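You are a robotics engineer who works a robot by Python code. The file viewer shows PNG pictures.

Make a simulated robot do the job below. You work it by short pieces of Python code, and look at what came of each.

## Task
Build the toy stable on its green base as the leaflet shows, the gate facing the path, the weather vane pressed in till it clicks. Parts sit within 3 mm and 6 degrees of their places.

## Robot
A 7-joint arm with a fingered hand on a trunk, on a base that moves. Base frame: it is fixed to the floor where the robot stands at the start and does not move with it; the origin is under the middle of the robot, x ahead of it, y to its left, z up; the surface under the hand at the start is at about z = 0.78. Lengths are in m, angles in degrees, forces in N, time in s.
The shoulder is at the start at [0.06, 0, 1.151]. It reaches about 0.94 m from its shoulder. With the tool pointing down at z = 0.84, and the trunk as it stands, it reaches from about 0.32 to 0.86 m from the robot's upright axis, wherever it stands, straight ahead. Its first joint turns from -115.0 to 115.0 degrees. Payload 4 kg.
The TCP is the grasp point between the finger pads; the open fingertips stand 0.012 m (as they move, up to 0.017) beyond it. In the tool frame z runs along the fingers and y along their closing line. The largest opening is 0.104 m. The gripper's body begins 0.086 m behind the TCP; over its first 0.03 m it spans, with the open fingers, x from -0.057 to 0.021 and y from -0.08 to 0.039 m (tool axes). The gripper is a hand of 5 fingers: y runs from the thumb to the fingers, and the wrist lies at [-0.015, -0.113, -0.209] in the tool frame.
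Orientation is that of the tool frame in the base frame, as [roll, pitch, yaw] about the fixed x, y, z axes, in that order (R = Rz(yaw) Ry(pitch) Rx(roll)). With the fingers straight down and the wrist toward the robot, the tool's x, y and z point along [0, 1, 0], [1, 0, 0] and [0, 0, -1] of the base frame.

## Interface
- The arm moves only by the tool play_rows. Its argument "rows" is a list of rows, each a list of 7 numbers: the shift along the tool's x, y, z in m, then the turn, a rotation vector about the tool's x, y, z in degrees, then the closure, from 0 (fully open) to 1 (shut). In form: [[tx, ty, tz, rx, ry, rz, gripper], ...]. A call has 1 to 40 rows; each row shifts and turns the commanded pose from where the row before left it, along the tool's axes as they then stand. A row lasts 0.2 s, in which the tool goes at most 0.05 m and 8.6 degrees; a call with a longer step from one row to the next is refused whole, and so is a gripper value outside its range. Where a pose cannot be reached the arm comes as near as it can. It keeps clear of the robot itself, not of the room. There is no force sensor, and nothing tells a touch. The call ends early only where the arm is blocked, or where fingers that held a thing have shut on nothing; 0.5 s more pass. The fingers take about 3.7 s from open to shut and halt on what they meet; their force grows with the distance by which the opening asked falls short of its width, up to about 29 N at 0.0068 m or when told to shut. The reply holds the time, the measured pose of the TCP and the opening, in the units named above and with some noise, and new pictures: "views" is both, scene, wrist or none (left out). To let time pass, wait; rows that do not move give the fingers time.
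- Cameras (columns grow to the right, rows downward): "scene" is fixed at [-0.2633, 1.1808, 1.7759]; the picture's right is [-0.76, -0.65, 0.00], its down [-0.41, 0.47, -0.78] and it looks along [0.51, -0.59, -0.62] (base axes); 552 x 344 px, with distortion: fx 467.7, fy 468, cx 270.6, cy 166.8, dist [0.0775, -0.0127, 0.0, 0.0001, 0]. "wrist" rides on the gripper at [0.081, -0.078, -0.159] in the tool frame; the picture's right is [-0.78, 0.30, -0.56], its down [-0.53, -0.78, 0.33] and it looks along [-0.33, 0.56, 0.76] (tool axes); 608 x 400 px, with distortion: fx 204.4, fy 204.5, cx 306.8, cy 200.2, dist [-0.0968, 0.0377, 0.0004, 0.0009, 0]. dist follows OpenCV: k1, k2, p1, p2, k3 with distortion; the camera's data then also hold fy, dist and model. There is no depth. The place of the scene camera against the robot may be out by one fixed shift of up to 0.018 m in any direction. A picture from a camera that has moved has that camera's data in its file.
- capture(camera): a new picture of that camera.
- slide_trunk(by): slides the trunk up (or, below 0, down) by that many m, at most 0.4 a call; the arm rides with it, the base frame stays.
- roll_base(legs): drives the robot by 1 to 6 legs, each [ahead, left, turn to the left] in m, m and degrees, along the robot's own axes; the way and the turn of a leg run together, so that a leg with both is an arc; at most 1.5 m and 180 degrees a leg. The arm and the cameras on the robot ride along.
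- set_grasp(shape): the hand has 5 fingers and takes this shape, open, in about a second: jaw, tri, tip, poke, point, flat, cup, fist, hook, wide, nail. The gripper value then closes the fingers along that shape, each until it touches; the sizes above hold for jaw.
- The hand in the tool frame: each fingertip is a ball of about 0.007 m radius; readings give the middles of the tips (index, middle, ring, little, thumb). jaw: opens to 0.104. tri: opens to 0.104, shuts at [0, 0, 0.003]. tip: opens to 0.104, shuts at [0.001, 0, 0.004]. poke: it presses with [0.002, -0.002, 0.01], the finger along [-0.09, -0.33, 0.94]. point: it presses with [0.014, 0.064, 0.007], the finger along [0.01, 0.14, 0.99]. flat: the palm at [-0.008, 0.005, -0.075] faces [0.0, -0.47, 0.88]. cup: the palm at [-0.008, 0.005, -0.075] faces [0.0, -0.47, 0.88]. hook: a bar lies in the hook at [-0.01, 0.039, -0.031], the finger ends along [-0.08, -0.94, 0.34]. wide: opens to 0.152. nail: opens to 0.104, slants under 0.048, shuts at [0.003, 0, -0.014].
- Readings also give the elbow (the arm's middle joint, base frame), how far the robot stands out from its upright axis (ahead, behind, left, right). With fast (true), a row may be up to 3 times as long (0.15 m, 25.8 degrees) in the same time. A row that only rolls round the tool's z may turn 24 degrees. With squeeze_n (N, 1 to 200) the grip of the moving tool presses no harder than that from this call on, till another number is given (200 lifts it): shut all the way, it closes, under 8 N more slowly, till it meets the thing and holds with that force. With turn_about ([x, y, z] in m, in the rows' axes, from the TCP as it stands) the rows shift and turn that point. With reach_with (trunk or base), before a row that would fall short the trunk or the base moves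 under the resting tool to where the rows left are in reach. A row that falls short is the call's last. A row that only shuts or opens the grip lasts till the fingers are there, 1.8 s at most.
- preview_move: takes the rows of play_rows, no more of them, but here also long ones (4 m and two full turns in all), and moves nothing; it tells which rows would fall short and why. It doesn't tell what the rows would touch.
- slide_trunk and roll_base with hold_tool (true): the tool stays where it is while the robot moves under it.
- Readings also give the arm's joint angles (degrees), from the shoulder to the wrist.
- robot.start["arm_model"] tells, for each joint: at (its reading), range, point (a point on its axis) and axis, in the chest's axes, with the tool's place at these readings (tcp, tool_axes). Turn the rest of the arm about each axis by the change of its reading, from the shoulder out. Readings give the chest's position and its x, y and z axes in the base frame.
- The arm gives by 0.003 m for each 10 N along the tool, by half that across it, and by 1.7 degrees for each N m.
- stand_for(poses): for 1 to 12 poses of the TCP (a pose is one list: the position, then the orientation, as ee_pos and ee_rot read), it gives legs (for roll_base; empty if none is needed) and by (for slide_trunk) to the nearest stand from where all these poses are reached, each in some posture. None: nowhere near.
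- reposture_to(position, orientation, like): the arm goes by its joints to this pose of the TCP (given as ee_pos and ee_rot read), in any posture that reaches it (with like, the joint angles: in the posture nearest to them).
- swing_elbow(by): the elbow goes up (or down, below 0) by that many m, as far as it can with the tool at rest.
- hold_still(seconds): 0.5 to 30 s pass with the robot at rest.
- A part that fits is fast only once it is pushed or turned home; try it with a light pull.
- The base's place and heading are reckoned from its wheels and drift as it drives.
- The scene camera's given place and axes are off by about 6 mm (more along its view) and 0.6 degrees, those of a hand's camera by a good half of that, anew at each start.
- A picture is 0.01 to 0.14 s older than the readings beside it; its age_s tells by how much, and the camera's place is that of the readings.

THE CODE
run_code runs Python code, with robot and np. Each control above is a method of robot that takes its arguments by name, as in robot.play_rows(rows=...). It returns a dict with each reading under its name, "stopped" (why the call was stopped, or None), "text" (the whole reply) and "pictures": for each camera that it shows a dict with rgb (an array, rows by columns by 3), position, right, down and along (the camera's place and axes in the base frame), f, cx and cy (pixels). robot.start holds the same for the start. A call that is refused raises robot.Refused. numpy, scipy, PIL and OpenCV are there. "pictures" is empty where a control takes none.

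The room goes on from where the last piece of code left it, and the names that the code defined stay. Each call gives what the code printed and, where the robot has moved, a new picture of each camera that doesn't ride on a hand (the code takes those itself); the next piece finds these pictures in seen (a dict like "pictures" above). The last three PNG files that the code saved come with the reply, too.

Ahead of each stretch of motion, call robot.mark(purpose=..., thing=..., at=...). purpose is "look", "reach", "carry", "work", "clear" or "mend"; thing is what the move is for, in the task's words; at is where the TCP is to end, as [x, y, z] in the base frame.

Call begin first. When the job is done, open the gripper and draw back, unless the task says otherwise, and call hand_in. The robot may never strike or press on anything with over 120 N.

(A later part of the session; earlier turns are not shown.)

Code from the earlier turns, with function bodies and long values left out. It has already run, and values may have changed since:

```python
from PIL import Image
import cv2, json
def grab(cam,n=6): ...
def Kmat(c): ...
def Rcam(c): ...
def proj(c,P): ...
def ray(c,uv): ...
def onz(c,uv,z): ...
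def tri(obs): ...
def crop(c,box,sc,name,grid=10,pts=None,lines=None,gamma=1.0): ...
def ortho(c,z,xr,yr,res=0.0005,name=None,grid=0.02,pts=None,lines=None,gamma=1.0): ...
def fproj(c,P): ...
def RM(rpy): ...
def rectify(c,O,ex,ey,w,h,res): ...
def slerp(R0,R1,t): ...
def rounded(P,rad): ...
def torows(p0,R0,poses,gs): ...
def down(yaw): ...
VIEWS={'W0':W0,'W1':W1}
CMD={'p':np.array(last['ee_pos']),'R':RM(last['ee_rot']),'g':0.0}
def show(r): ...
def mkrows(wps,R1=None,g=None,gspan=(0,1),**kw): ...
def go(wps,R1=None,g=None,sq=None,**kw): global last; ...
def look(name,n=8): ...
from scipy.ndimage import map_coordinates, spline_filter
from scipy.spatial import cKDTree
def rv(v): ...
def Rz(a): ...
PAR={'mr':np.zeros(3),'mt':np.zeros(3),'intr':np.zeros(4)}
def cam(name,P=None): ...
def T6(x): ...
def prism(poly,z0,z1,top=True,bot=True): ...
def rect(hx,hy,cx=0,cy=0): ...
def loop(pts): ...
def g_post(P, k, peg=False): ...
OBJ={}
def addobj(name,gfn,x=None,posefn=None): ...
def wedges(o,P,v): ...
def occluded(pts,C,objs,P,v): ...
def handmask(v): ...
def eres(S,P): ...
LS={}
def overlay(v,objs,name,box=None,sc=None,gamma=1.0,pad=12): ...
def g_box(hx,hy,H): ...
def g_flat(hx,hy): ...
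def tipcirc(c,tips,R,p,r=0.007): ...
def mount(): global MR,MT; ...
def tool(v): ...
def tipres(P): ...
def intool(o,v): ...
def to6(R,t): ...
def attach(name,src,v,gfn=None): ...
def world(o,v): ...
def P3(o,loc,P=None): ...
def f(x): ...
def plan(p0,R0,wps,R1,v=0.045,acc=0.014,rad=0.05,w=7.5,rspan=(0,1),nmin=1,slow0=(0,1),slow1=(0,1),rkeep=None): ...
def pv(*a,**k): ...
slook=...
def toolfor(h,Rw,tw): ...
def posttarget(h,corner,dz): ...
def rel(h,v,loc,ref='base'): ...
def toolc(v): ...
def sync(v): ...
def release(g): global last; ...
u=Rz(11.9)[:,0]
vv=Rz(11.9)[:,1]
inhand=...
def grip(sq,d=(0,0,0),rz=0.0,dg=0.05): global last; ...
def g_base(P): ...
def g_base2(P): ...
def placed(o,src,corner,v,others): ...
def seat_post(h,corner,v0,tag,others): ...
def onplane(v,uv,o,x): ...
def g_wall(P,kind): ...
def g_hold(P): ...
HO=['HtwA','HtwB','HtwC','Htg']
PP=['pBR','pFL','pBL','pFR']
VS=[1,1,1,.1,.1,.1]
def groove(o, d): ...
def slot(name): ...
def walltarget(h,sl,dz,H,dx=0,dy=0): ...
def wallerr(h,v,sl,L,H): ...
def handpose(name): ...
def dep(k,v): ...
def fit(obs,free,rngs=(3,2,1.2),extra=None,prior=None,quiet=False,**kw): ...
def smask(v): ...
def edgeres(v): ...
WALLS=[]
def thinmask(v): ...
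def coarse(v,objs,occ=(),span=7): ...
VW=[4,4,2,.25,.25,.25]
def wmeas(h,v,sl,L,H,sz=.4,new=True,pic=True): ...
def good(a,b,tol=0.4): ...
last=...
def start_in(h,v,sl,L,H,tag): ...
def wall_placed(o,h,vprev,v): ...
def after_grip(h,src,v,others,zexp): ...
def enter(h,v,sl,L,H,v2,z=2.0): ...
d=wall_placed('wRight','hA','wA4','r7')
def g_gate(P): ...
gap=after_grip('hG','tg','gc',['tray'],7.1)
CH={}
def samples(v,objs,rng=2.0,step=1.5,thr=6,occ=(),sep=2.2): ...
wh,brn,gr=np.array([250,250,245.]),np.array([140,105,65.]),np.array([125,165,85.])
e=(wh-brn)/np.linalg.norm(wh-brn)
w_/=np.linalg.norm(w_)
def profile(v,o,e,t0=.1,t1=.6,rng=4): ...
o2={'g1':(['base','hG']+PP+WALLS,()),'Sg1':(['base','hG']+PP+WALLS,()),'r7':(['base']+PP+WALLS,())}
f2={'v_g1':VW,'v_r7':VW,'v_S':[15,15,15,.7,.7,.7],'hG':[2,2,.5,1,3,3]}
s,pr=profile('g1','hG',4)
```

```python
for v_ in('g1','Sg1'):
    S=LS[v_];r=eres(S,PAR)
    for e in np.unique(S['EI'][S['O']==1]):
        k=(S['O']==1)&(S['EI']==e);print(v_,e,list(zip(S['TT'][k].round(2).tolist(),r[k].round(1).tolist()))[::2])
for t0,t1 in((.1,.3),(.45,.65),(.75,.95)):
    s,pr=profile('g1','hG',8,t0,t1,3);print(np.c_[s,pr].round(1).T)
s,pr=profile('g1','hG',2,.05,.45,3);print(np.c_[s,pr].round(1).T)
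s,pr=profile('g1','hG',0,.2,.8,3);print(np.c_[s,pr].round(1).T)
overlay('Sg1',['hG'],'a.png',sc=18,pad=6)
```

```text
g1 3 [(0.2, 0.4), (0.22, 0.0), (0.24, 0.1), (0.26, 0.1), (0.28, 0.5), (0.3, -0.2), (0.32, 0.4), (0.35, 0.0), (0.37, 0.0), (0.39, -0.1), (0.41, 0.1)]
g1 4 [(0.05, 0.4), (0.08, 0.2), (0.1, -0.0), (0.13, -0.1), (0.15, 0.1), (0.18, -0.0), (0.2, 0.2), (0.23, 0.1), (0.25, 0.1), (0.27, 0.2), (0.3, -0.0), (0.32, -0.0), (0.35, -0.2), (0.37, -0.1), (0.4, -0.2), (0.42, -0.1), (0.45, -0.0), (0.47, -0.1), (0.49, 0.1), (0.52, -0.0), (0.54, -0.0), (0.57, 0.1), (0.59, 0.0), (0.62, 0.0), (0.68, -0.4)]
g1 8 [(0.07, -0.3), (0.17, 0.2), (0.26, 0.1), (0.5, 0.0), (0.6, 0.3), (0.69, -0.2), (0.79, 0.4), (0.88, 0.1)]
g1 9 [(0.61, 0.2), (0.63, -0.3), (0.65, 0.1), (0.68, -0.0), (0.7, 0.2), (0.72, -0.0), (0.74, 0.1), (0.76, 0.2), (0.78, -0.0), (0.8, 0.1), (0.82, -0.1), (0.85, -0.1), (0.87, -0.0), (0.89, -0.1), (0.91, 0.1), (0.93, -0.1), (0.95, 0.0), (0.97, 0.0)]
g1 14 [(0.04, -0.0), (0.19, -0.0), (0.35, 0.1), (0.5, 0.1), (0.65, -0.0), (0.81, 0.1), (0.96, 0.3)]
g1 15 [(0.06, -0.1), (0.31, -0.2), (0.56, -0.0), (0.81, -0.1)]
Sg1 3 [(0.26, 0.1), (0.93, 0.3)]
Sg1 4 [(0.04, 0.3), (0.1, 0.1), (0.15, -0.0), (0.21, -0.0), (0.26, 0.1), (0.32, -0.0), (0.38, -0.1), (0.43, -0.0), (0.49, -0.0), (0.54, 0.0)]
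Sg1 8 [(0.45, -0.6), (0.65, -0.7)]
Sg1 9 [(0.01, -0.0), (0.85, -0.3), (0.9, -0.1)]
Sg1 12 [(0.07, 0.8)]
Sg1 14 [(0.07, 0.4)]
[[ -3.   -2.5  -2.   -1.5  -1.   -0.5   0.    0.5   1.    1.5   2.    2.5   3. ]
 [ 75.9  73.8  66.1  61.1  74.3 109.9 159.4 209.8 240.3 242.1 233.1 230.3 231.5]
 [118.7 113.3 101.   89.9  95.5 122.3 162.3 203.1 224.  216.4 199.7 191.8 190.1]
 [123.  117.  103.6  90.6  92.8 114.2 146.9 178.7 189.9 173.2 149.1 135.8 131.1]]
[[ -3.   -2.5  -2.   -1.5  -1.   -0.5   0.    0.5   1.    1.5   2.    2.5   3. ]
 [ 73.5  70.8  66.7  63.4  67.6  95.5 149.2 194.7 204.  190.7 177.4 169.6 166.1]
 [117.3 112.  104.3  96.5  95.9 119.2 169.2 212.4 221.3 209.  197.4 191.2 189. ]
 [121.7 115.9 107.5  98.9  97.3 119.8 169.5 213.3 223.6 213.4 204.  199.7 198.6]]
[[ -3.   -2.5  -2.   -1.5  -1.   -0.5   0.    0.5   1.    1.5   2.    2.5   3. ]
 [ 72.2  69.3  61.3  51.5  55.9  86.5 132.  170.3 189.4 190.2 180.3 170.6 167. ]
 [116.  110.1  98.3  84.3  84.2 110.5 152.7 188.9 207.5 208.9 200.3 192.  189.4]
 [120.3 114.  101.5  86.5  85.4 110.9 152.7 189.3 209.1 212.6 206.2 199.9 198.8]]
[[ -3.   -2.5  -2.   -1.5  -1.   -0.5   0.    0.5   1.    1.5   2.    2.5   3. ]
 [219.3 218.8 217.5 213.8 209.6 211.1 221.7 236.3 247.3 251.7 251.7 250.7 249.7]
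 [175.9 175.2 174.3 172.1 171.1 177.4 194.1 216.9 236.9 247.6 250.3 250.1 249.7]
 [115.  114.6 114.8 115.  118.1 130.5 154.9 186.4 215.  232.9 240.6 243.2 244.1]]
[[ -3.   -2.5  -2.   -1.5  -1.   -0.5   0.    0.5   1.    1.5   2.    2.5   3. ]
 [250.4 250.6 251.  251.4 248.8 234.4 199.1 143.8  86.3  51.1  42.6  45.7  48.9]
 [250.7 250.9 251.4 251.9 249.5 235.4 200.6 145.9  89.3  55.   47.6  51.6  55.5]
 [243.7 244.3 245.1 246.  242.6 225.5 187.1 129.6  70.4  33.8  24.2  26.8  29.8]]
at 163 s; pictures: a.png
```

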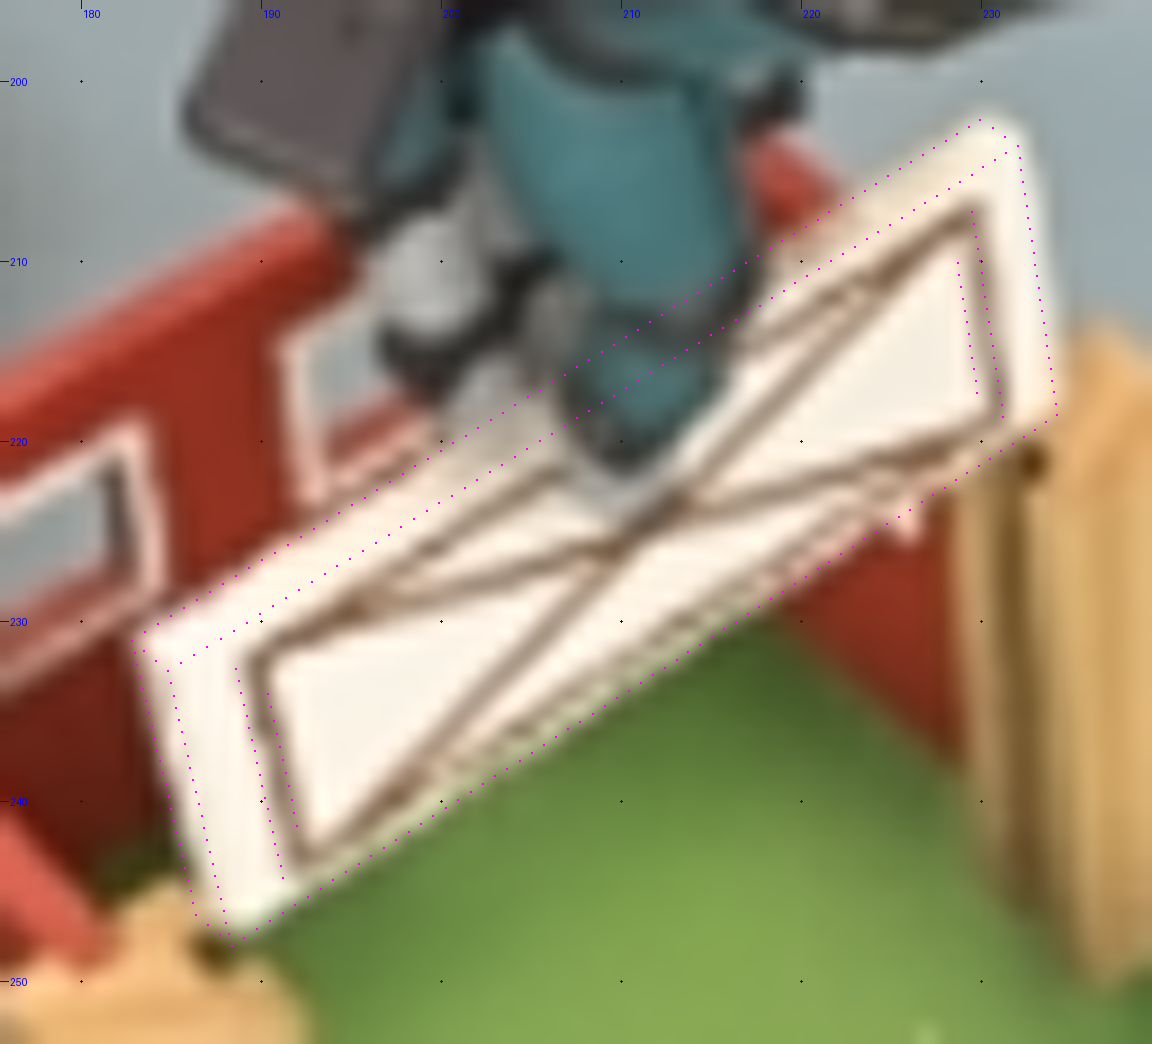

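```python
import inspect
RID={(o,e) for o in('tg','hG','wGate') for e in range(12,22)}
PAR['brace']=np.array([59.75,19.2,0.335,0.3])
def g_gate(P):
    t,L,H=P['gate'];E,B=g_box(t/2,L/2,H);yv,zt,sl,pr=P['brace'];X=[];zc=-H/2
    for s in(-1,1):
        x=s*(t/2+pr);X.append([(x,-42,zc+zt),(x,42,zc+zt)])
        for sy in(-1,1):X+=[[(x,sy*yv,zc+12),(x,sy*yv,zc-12)],[(x,-sy*40,zc-40*sl),(x,sy*40,zc+40*sl)]]
    return np.concatenate([E,np.array(X)*1e-3]),B
OBJ['tg']=(g_gate,OBJ['tg'][1]);OBJ['hG']=(g_gate,OBJ['hG'][1])
_samples=samples
def samples(v,objs,rng=2.0,**kw):
    S=_samples(v,objs,rng,**kw)
    if S is None:return S
    k=np.array([(objs[o],int(e)) in RID for o,e in zip(S['O'],S['EI'])],bool)
    if k.any():
        uv=(S['m']+S['n']*eres(S,PAR)[:,None])[k];nr=S['n'][k];tg=np.c_[nr[:,1],-nr[:,0]];s=np.arange(-rng-1.5,rng+1.51,0.1)
        G=uv[:,None,None]+nr[:,None,None]*s[None,:,None,None]+tg[:,None,None]*np.array([-.7,0,.7])[None,None,:,None]
        pr=map_coordinates(VIEWS[v]['coef'][1],[G[...,1],G[...,0]],prefilter=False,mode='nearest').mean(2)
        g=pr[:,30:]+pr[:,:-30]-2*pr[:,15:-15];j=g.argmax(1);S['m'][k]=uv+nr*s[15:-15][j][:,None];S['w'][k]=np.clip(g.max(1)/50,0,1)*((j>0)&(j<g.shape[1]-1))
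    return S
_thinmask=thinmask
def thinmask(v):
    _thinmask(v);cv2.line(VIEWS[v]['mask'],(322,277),(380,266),1,9);cv2.line(VIEWS[v]['mask'],(290,250),(320,274),1,3)
thinmask('g1');thinmask('gc');VIEWS['gg']['mask']=handmask('gg');cv2.fillPoly(VIEWS['gg']['mask'],[np.array([(228,219),(252,226),(290,247),(330,280),(225,240)])],1)
fit({'gg':(['tg','tray'],HO),'g1':(['base','hG']+PP+WALLS,()),'Sg1':(['base','hG']+PP+WALLS,())},{'v_gg':VS,'v_g1':VW,'hG':[2,2,.7,2,3,3],'brace':[1,1,.03,.2],'gate':[0,0,.3]},rngs=(1.5,1.2,1))
wmeas('hG','g1','front',141.7,50,new=False);edgeres('g1');edgeres('Sg1')
s,pr=profile('g1','hG',8,.1,.3,3);print(np.c_[s,pr].round(1).T)
overlay('Sg1',['hG'],'b.png',sc=18,pad=6)
```

```text
gg n369 mad0.11 | g1 n757 mad0.10 | Sg1 n493 mad0.10
  v_gg [ 0.96 -0.69  0.37 -0.07  0.16 -0.03] sd [0.16 0.39 0.29 0.08 0.05 0.03]
  v_g1 [-0.17 -0.82 -0.67  0.08 -0.01 -0.2 ] sd [0.38 0.3  0.22 0.06 0.08 0.04]
  hG [-0.24 -3.69  6.77 -2.24  4.69  0.3 ] sd [0.31 0.67 0.55 0.85 0.27 0.47]
  brace [59.77 19.21  0.34  0.42] sd [0.56 0.28 0.01 0.09]
  gate [  8.3  141.64  49.93] sd [0.27]
  hG [-0.28 -3.43  6.85 -2.27  4.69  0.28] v [-0.19 -0.85 -0.68  0.09 -0.01 -0.2 ] tool err [-0.1  -0.01  2.21] g1 n768 mad0.10 Sg1 n492 mad0.10
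  ends across: -3.71 -2.62  along -1.52  heights 8.6 11.4  tilt [-1.18  4.71  0.4 ]
g1 base [(16, 2, 0.0), (17, 85, 0.0), (18, 4, 0.1), (19, 17, 0.0), (24, 26, 0.1), (25, 36, 0.0), (26, 32, 0.0)]
g1 hG [(3, 21, 0.11), (4, 50, 0.05), (9, 34, -0.01), (12, 13, 0.09), (14, 23, -0.11), (15, 4, -0.29), (16, 10, 0.07)]
g1 pBR []
g1 pFL [(0, 4, -0.1), (2, 11, -0.0), (6, 3, 0.2), (15, 2, -0.3), (27, 4, -0.05), (30, 17, 0.0), (33, 16, -0.2), (34, 12, 0.1), (35, 11, -0.0)]
g1 pBL [(0, 3, -0.3), (2, 19, -0.1), (12, 3, -0.3), (15, 1, -0.1), (17, 19, -0.0), (18, 1, 0.2), (27, 1, -0.4), (30, 13, -0.1), (33, 9, -0.1)]
g1 pFR [(16, 1, 0.1), (17, 5, -0.1), (20, 8, 0.1), (23, 13, -0.2), (28, 2, 0.6), (29, 18, -0.25), (30, 9, 0.1), (31, 7, -0.1), (32, 13, 0.4), (33, 8, -0.0), (35, 20, 0.1)]
g1 wBack [(3, 31, -0.0), (4, 33, -0.0), (9, 32, 0.0), (15, 6, 0.1), (19, 4, -0.05), (28, 1, 0.3), (29, 7, 0.0), (31, 7, -0.1), (33, 5, 0.0), (35, 5, -0.1)]
g1 wLeft [(9, 27, 0.0)]
g1 wRight []
Sg1 base [(16, 3, 0.2), (17, 39, 0.1), (18, 48, 0.3), (19, 14, 0.0), (21, 39, -0.1), (22, 53, -0.1), (24, 14, 0.0), (25, 13, 0.0), (26, 14, 0.0)]
Sg1 hG [(3, 2, 0.35), (4, 20, -0.0), (8, 4, -0.19), (9, 5, -0.1), (13, 4, 0.04), (14, 9, -0.11), (15, 4, 0.05), (16, 5, -0.01)]
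Sg1 pBR []
Sg1 pFL [(2, 15, 0.0), (15, 1, -0.1), (21, 1, 0.1), (30, 3, -0.1), (31, 3, -0.1), (32, 7, 0.0), (33, 4, 0.0), (34, 5, -0.1), (35, 14, -0.05)]
Sg1 pBL [(2, 13, -0.1), (5, 14, 0.05), (17, 1, -0.1), (30, 6, 0.0), (33, 2, -0.1), (34, 2, -0.0), (35, 11, 0.0)]
Sg1 pFR [(17, 6, -0.15), (30, 3, 0.1), (31, 4, -0.1), (32, 9, 0.4), (33, 4, -0.1), (35, 11, 0.2)]
Sg1 wBack [(3, 12, -0.1), (4, 2, 0.15), (9, 13, -0.1)]
Sg1 wLeft [(3, 9, -0.2), (9, 12, -0.1), (10, 8, 0.2)]
Sg1 wRight [(10, 7, 0.1)]
[[ -3.   -2.5  -2.   -1.5  -1.   -0.5   0.    0.5   1.    1.5   2.    2.5   3. ]
 [ 68.   61.   69.8 103.  152.5 202.9 235.7 241.2 232.3 227.4 228.1 228.  225.6]
 [105.3  92.9  94.7 119.6 160.  200.8 224.1 220.2 203.4 193.3 191.3 190.  187.6]
 [108.2  94.2  93.1 113.3 146.8 179.4 193.5 180.9 156.9 141.8 136.9 134.9 133. ]]
at 163 s; pictures: a.png, b.png
```

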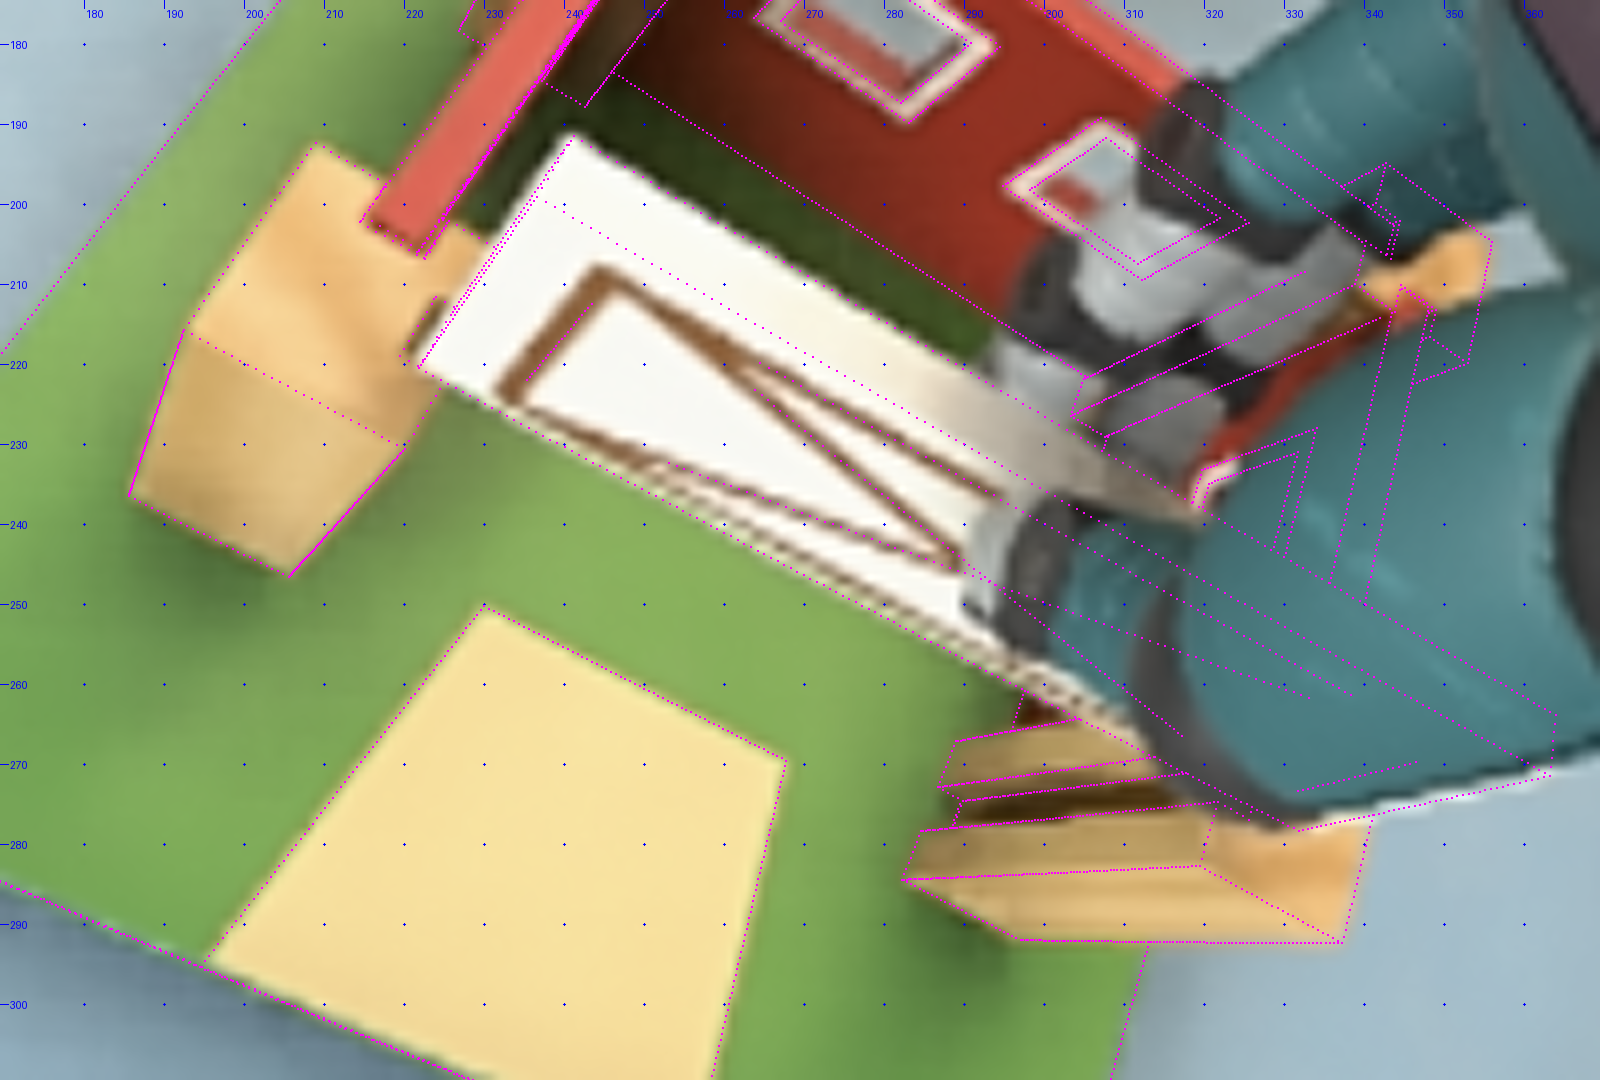

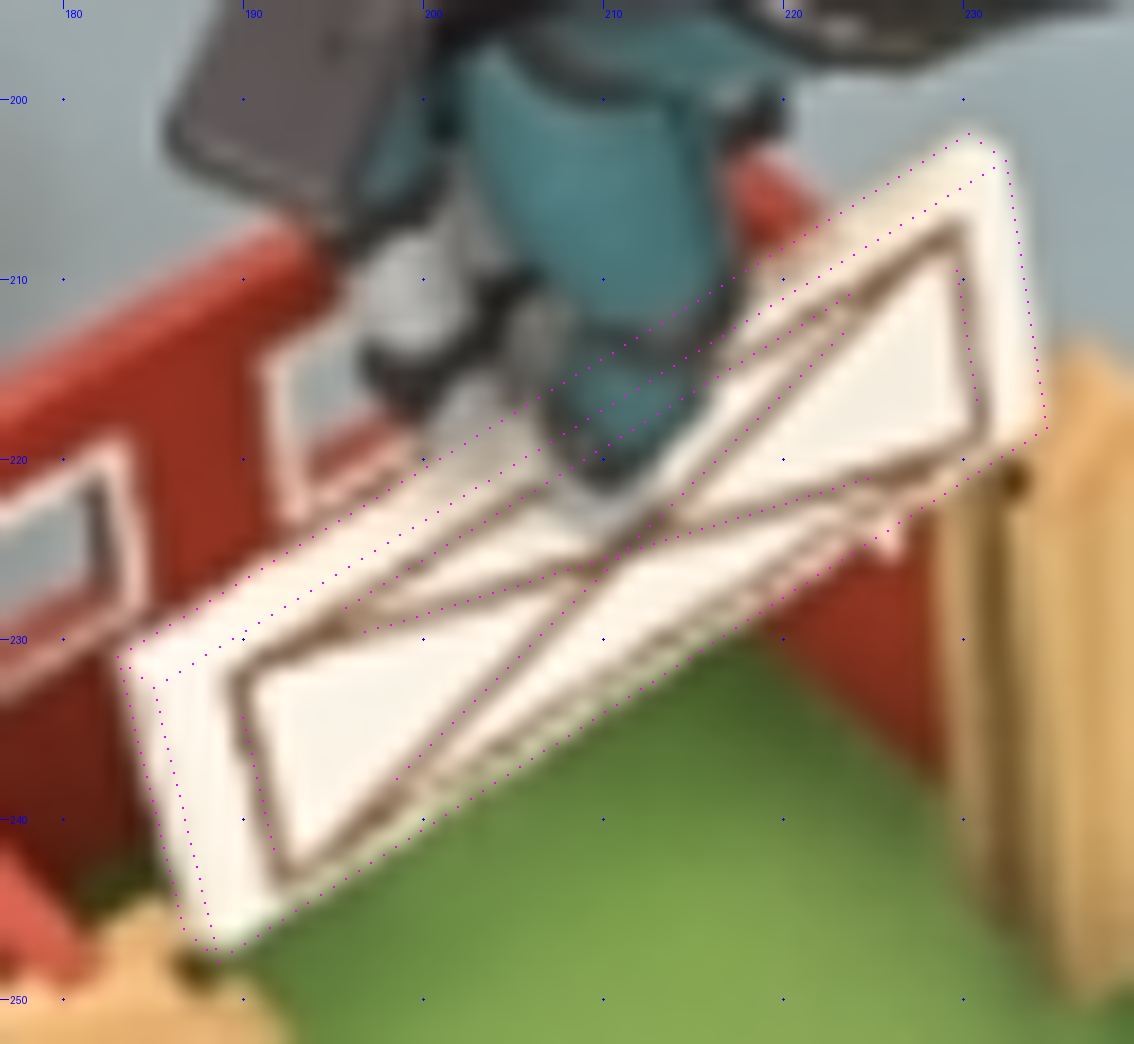

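```python
def samples(v,objs,rng=2.0,**kw):
    S=_samples(v,objs,rng,**kw)
    if S is None:return S
    kk=np.array([(objs[o],int(e)) in RID for o,e in zip(S['O'],S['EI'])],bool)
    wide=np.isin(S['EI'],[13,15,18,20])&(not v.startswith('S'))
    for k,hw in((kk&~wide,15),(kk&wide,22)):
      if k.any():
        uv=(S['m']+S['n']*eres(S,PAR)[:,None])[k];nr=S['n'][k];tg=np.c_[nr[:,1],-nr[:,0]];n=int(round(rng*10))+2*hw;s=np.arange(-n,n+1)*0.1
        G=uv[:,None,None]+nr[:,None,None]*s[None,:,None,None]+tg[:,None,None]*np.array([-.7,0,.7])[None,None,:,None]
        pr=map_coordinates(VIEWS[v]['coef'][1],[G[...,1],G[...,0]],prefilter=False,mode='nearest').mean(2)
        x=np.arange(-2*hw,2*hw+1)/hw;ker=-np.exp(-0.5*(x/0.5)**2);ker/=-ker.sum()
        g=np.array([np.convolve(p_,ker,'valid') for p_ in pr]);j=g.argmax(1)
        S['m'][k]=uv+nr*s[2*hw:-2*hw][j][:,None];S['w'][k]=1.0*((j>0)&(j<g.shape[1]-1))
    return S
fit({'gg':(['tg','tray'],HO),'g1':(['base','hG']+PP+WALLS,()),'Sg1':(['base','hG']+PP+WALLS,())},{'v_gg':VS,'v_g1':VW,'hG':[2,2,.7,2,3,3],'brace':[1,1,.03,.2],'gate':[0,0,.3]},rngs=(1.5,1.2,1))
wmeas('hG','g1','front',141.7,50,new=False)
s,pr=profile('g1','hG',8,.1,.3,3);print(np.c_[s,pr].round(1).T)
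s,pr=profile('g1','hG',2,.05,.45,3);print(np.c_[s,pr].round(1).T)
s,pr=profile('g1','hG',0,.2,.8,3);print(np.c_[s,pr].round(1).T)
```

```text
gg n371 mad0.11 | g1 n764 mad0.10 | Sg1 n492 mad0.10
  v_gg [ 0.96 -0.7   0.37 -0.06  0.16 -0.03] sd [0.16 0.39 0.29 0.08 0.05 0.03]
  v_g1 [-0.16 -0.83 -0.68  0.09 -0.   -0.2 ] sd [0.39 0.3  0.22 0.06 0.08 0.04]
  hG [-0.28 -3.56  6.96 -2.39  4.69  0.29] sd [0.31 0.67 0.56 0.86 0.27 0.47]
  brace [59.77 19.25  0.34  0.49] sd [0.56 0.28 0.01 0.1 ]
  gate [  8.3  141.64  49.89] sd [0.27]
  hG [-0.3  -3.54  6.98 -2.38  4.69  0.29] v [-0.15 -0.84 -0.68  0.09 -0.   -0.2 ] tool err [-0.08 -0.01  2.2 ] g1 n769 mad0.10 Sg1 n492 mad0.10
  ends across: -3.72 -2.60  along -1.72  heights 8.6 11.7  tilt [-1.29  4.71  0.4 ]
[[ -3.   -2.5  -2.   -1.5  -1.   -0.5   0.    0.5   1.    1.5   2.    2.5   3. ]
 [ 66.1  60.8  74.2 112.  163.3 211.2 238.  238.7 229.4 225.7 226.5 225.8 223.1]
 [102.9  91.9  98.3 127.7 169.9 208.4 225.6 217.3 200.9 192.7 191.4 190.  187.7]
 [105.5  92.8  96.  120.4 155.6 185.7 194.1 177.7 154.7 142.3 138.9 137.3 136. ]]
[[ -3.   -2.5  -2.   -1.5  -1.   -0.5   0.    0.5   1.    1.5   2.    2.5   3. ]
 [215.3 211.4 208.6 213.1 225.9 240.2 249.4 252.  251.4 250.4 249.4 248.8 248.6]
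 [172.8 170.8 171.7 181.3 200.8 223.8 241.4 249.1 250.4 250.  249.6 249.3 249.1]
 [114.  114.8 120.3 136.6 164.2 196.  221.9 236.2 241.8 243.6 244.2 244.2 244.1]]
[[ -3.   -2.5  -2.   -1.5  -1.   -0.5   0.    0.5   1.    1.5   2.    2.5   3. ]
 [250.6 250.5 250.4 250.7 251.1 251.3 247.5 229.9 190.6 132.9  77.7  47.9  42.8]
 [250.8 250.7 250.7 251.  251.5 251.9 248.3 231.  192.1 135.1  80.8  52.   47.9]
 [243.4 243.5 243.8 244.4 245.3 245.9 240.9 220.4 178.1 118.3  61.5  30.3  24.3]]
at 163 s; pictures: a.png
```

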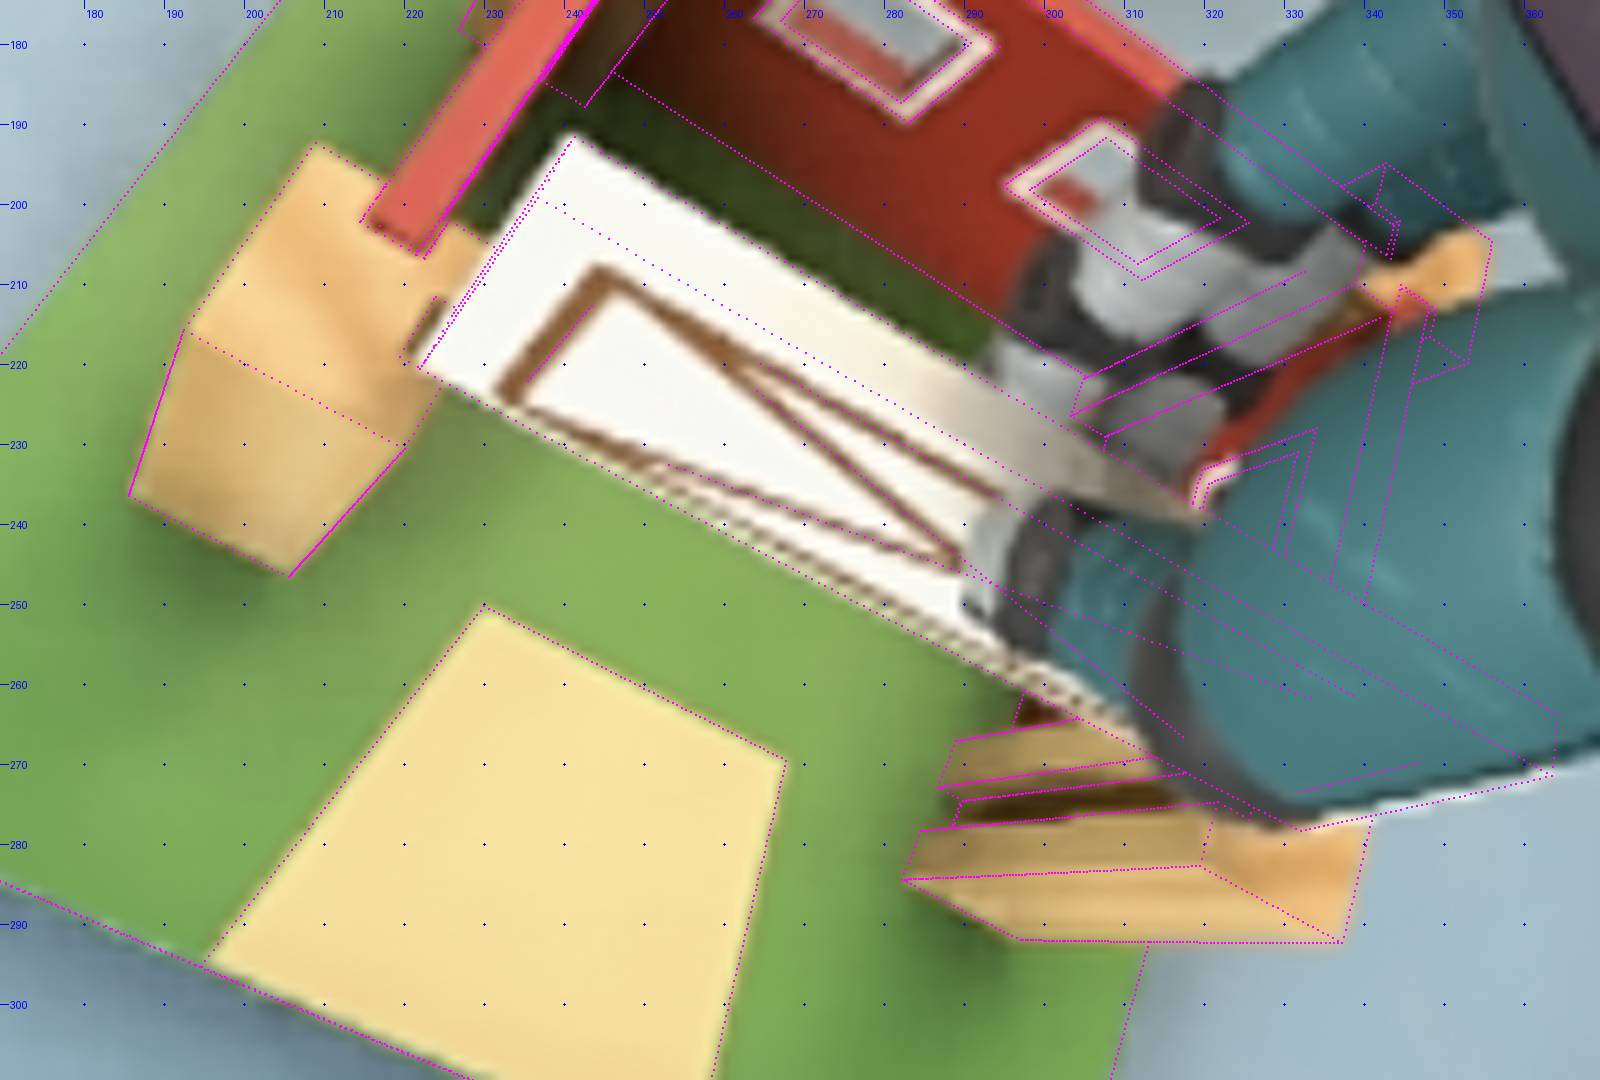

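```python
def g_gate(P):
    t,L,H=P['gate'];E,B=g_box(t/2,L/2,H);yv,zt,sl,pr=P['brace'];X=[];zc=-H/2
    x=-(t/2+pr);X.append([(x,-42,zc+zt),(x,42,zc+zt)])
    for sy in(-1,1):X.append([(x,-sy*40,zc-40*sl),(x,sy*40,zc+40*sl)])
    for sy in(-1,1):
        for dy in(-1.8,1.8):X.append([(x,sy*yv+dy,zc+12),(x,sy*yv+dy,zc-12)])
    return np.concatenate([E,np.array(X)*1e-3]),B
RID={(o,e) for o in('tg','hG','wGate') for e in range(12,15)}
OBJ['tg']=(g_gate,OBJ['tg'][1]);OBJ['hG']=(g_gate,OBJ['hG'][1])
def edgept(v,o,e,t0,t1,w,rng=2.5,bias=0):
    c=cam(v);a,b=wedges(o,PAR,v)[e];P=a+(b-a)*np.linspace(t0,t1,61)[:,None];uv=fproj(c,P);tg=np.gradient(uv,axis=0);tg/=np.linalg.norm(tg,axis=1)[:,None];nr=np.c_[-tg[:,1],tg[:,0]]
    s=np.arange(-rng-.5,rng+.51,.05);G=uv[:,None]+nr[:,None]*s[None,:,None]
    pr=np.stack([map_coordinates(c['rgb'][...,k],[G[...,1],G[...,0]]).mean(0) for k in range(3)],-1)@w
    off=s[10:-10][(pr[20:]-pr[:-20]).argmax()]+bias
    return (v,o,e,(t0+t1)/2,uv[30]+nr[30]*off,nr[30])
def ptres(L,P,sig=0.15):
    out=[]
    for v,o,e,t,m,n in L:
        a,b=wedges(o,P,v)[e];out.append((fproj(cam(v,P),a+(b-a)*t)[0]-m)@n/sig)
    return np.array(out)
e=np.array([250,250,245.])-[70,105,108];e/=np.linalg.norm(e);d_=np.array([228,190,133.])-[250,250,245];w8=d_-(d_@e)*e;w8/=np.linalg.norm(w8)
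def gmeas(v,new=True,sz=.4):
    if new:
        look(v);slook('S'+v,v);thinmask(v);coarse(v,['base']+PP+WALLS,['hG'],4)
        fit({v:(['base']+PP+WALLS,['hG'])},{'v_'+v:VW},rngs=(2,),quiet=True);smask('S'+v)
    L=[edgept(v,'hG',8,.1,.28,w8,1.8),edgept(v,'hG',2,.05,.45,np.array([0,0,1.]),1.8,.15),edgept(v,'hG',0,.2,.8,-np.ones(3),1.8,-.2),edgept('S'+v,'hG',8,.4,.9,np.array([1.,0,0]),1.2,.1),edgept('S'+v,'hG',2,.3,.9,-np.array([0,1.,0]),1.2,-.1)]
    fit({v:(['base','hG']+PP+WALLS,()),'S'+v:(['base','hG']+PP+WALLS,())},{'v_'+v:VW,'hG':[1,1,sz,1,2,2]},rngs=(1.5,1,1),quiet=True,extra=lambda P:ptres(L,P))
    print('  hG',PAR['hG'].round(2),'v',PAR['v_'+v].round(2),'tool err',((toolc(v)[1]-CMD['p'])*1000).round(2),'end edges px',ptres(L,PAR,1).round(2))
    overlay(v,['hG','base']+PP+WALLS,'a.png',box=(170,175,370,310),sc=8)
    return wallerr('hG',v,'front',141.7,50)
PAR['hG'][:]=[-0.6,-2.8,7,-1,4.6,0.2];PAR['gate'][2]=50
gmeas('g1',False);S=LS['g1'];r=eres(S,PAR)
for v_ in('g1','Sg1'):
    S=LS[v_];r=eres(S,PAR)
    for e_ in np.unique(S['EI'][S['O']==1]):
        k=(S['O']==1)&(S['EI']==e_);print(v_,e_,k.sum(),np.median(r[k]).round(2),np.polyfit(S['TT'][k],r[k],1)[0].round(2) if k.sum()>8 else '')
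```

```text
hG [-0.15 -2.46  6.57 -2.96  4.95 -0.29] v [ 2.07  0.49 -0.67 -0.14  0.36 -0.31] tool err [0.97 0.57 2.1 ] end edges px [-0.25 -0.04  0.26  0.83  0.83]
  ends across: -2.29 -2.76  along -0.63  heights 7.1 12.4  tilt [-2.12  5.31 -0.29]
g1 3 21 -0.0 0.23
g1 4 51 0.11 0.75
g1 9 37 0.1 0.27
g1 12 13 0.2 0.94
g1 13 22 -0.15 2.96
g1 14 12 -0.1 0.36
g1 17 8 0.1 
g1 18 8 0.2 
Sg1 3 1 0.07 
Sg1 4 22 -0.12 0.55
Sg1 8 3 -0.62 
Sg1 9 4 0.09 
Sg1 13 9 -0.43 2.03
Sg1 14 6 -0.02
at 163 s; pictures: a.png
```

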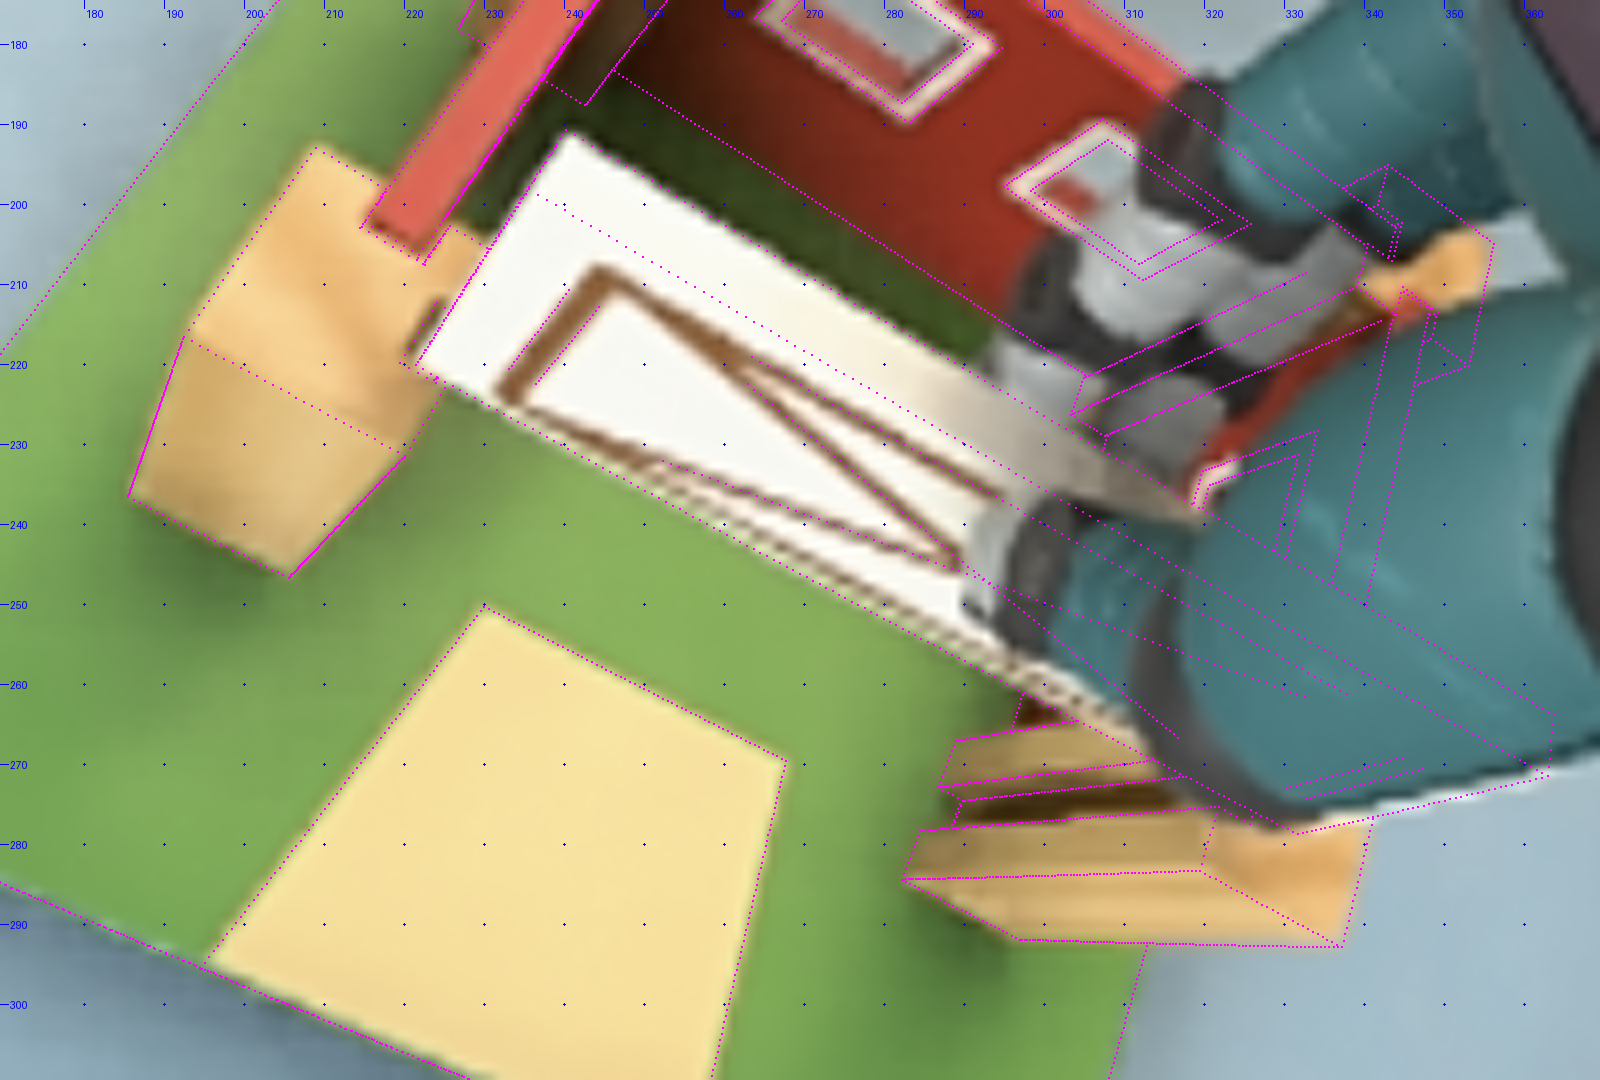

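```python
def gmeas(v,new=True,sz=.4):
    if new:
        look(v);slook('S'+v,v);thinmask(v);coarse(v,['base']+PP+WALLS,['hG'],4)
    fit({v:(['base']+PP+WALLS,['hG'])},{'v_'+v:VW},rngs=(2,1),quiet=True);smask('S'+v)
    L=[edgept(v,'hG',8,.1,.28,w8,1.8),edgept(v,'hG',2,.05,.45,np.array([0,0,1.]),1.8,.2),edgept(v,'hG',0,.2,.8,-np.ones(3),1.8,-.25),edgept('S'+v,'hG',8,.4,.9,-np.array([1.,0,0]),1.2,-.15),edgept('S'+v,'hG',2,.3,.9,np.array([0,1.,0]),1.2,.15)]
    fit({v:(['base','hG']+PP+WALLS,()),'S'+v:(['base','hG']+PP+WALLS,())},{'v_'+v:VW,'hG':[1,1,sz,1,2,2],'brace':[.3,.2,.02,0]},rngs=(1.5,1,1),quiet=True,extra=lambda P:ptres(L,P,.25))
    print('  hG',PAR['hG'].round(2),'v',PAR['v_'+v].round(2),'tool err',((toolc(v)[1]-CMD['p'])*1000).round(2),'end edges px',ptres(L,PAR,1).round(2))
    overlay(v,['hG','base']+PP+WALLS,'a.png',box=(170,175,370,310),sc=8)
    return wallerr('hG',v,'front',141.7,50)
PAR['hG'][:]=[-0.6,-2.8,7,-1.5,4.6,0.2]
gmeas('g1',False,sz=1)
for v_ in('g1','Sg1'):
    S=LS[v_];r=eres(S,PAR)
    for e_ in np.unique(S['EI'][S['O']==1]):
        k=(S['O']==1)&(S['EI']==e_);print(v_,e_,k.sum(),np.median(r[k]).round(2),np.polyfit(S['TT'][k],r[k],1)[0].round(2) if k.sum()>8 else '')
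print(PAR['brace'])
```

```text
hG [-0.74 -2.66  7.75 -2.78  4.55 -0.02] v [-0.36 -0.88 -0.7   0.09 -0.04 -0.2 ] tool err [-0.18 -0.02  2.22] end edges px [-0.11  0.   -0.08 -0.12 -0.29]
  ends across: -3.77 -3.35  along -1.23  heights 8.9 13.0  tilt [-1.68  4.53  0.1 ]
g1 3 21 0.2 0.24
g1 4 51 0.01 0.32
g1 9 36 0.0 -0.08
g1 12 10 0.06 0.42
g1 13 24 0.02 2.66
g1 14 9 0.02 0.4
g1 17 8 -0.1 
g1 18 8 0.05 
Sg1 3 2 0.25 
Sg1 4 21 -0.1 0.31
Sg1 8 4 -0.25 
Sg1 9 4 -0.15 
Sg1 13 9 -0.09 2.28
Sg1 14 5 0.01 
[59.9738 19.2362  0.3466  0.4928]
at 163 s; pictures: a.png
```

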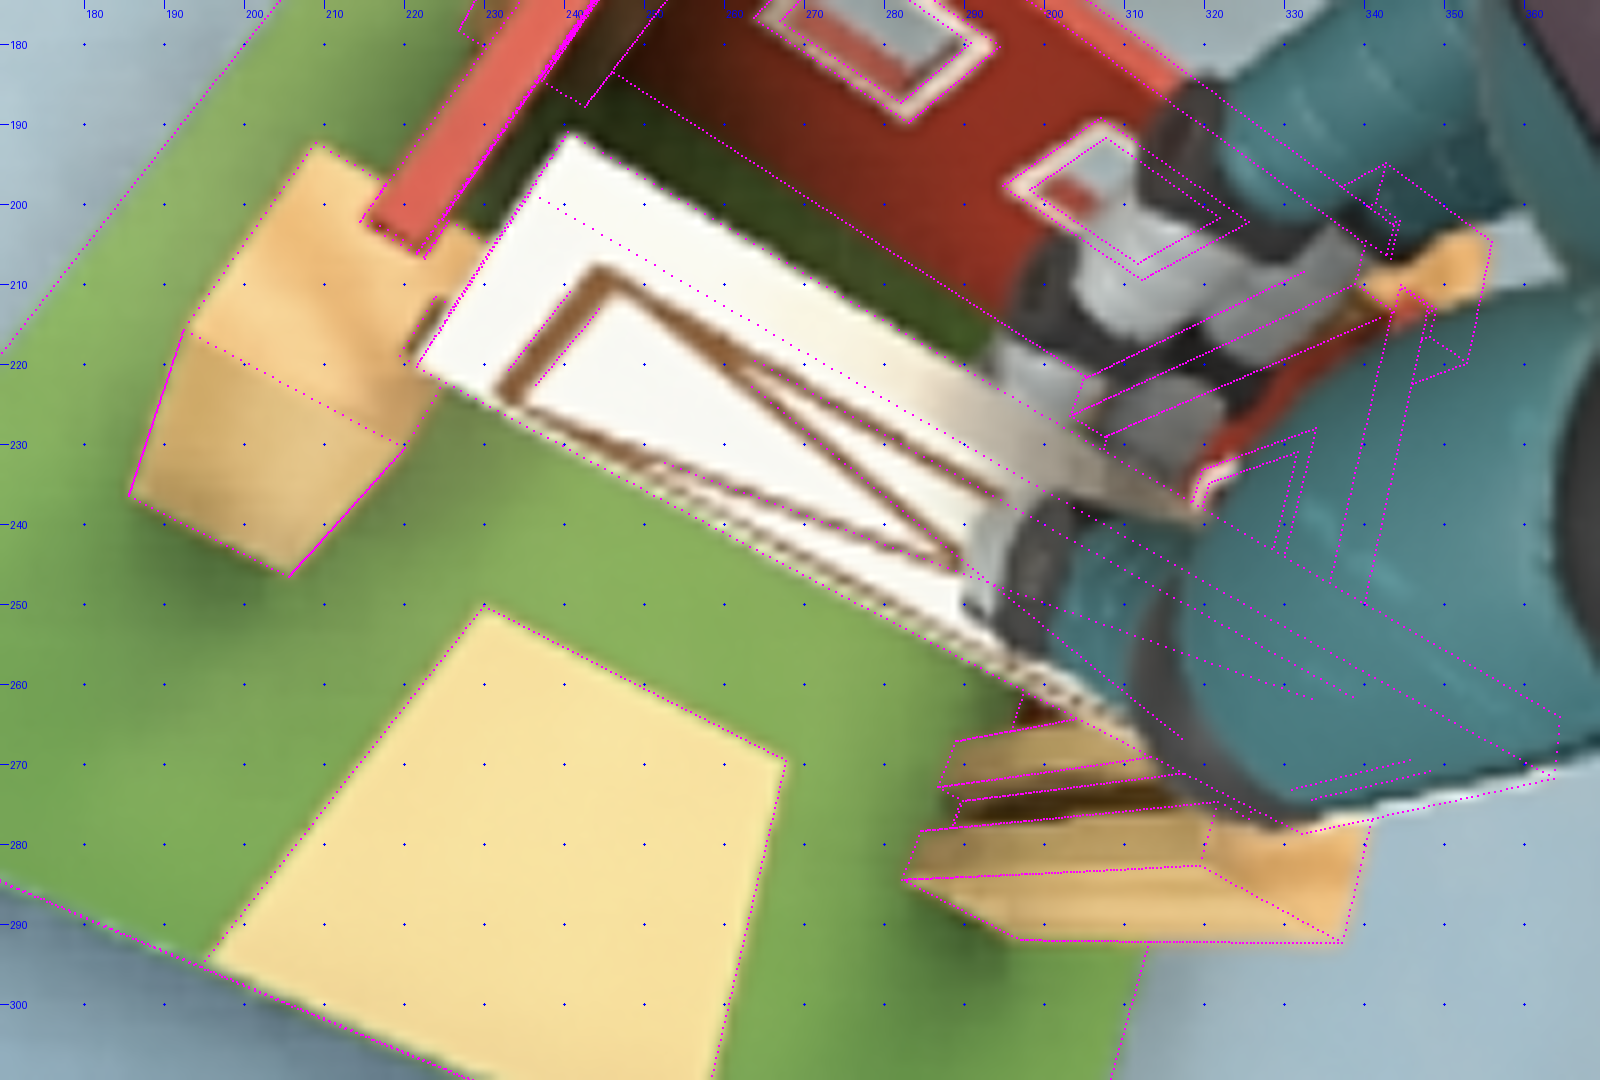

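```python
sync('g1');R,p=walltarget('hG','front',3,50)
r=go([p],R,v=0.005,acc=0.004,w=2.0);print(np.array(last['fingertips'])[[0,1,4]].tolist())
a,b=gmeas('g2')
```

```text
t 163.7 pos [0.3754, 0.6893, 0.9543] rot [176.0, -2.5, 83.8] w 0.0016 stop None err mm [ 0.  -0.7  0.9] rot err [-0.22  0.58  0.3 ]
  q [-68.0, 46.6, 6.5, 85.7, 119.7, -54.2, -60.3] elbow [0.1774, 0.4234, 1.3929] chest [0.0321, 0.1892, 1.1517]
[[0.0087, 0.0072, 0.0047], [-0.0092, 0.0072, 0.0028], [-0.0002, -0.0095, 0.0012]]
  hG [-0.69 -2.62  7.83 -2.8   4.62  0.09] v [-1.27 -0.13  0.34  0.13 -0.14 -0.17] tool err [-0.19 -0.75  0.92] end edges px [-0.01 -0.03 -0.1  -0.02 -0.22]
  ends across: -0.60 -0.17  along -0.90  heights 3.8 4.3  tilt [-0.23  0.44  0.17]
at 164 s; pictures: scene, a.png
```

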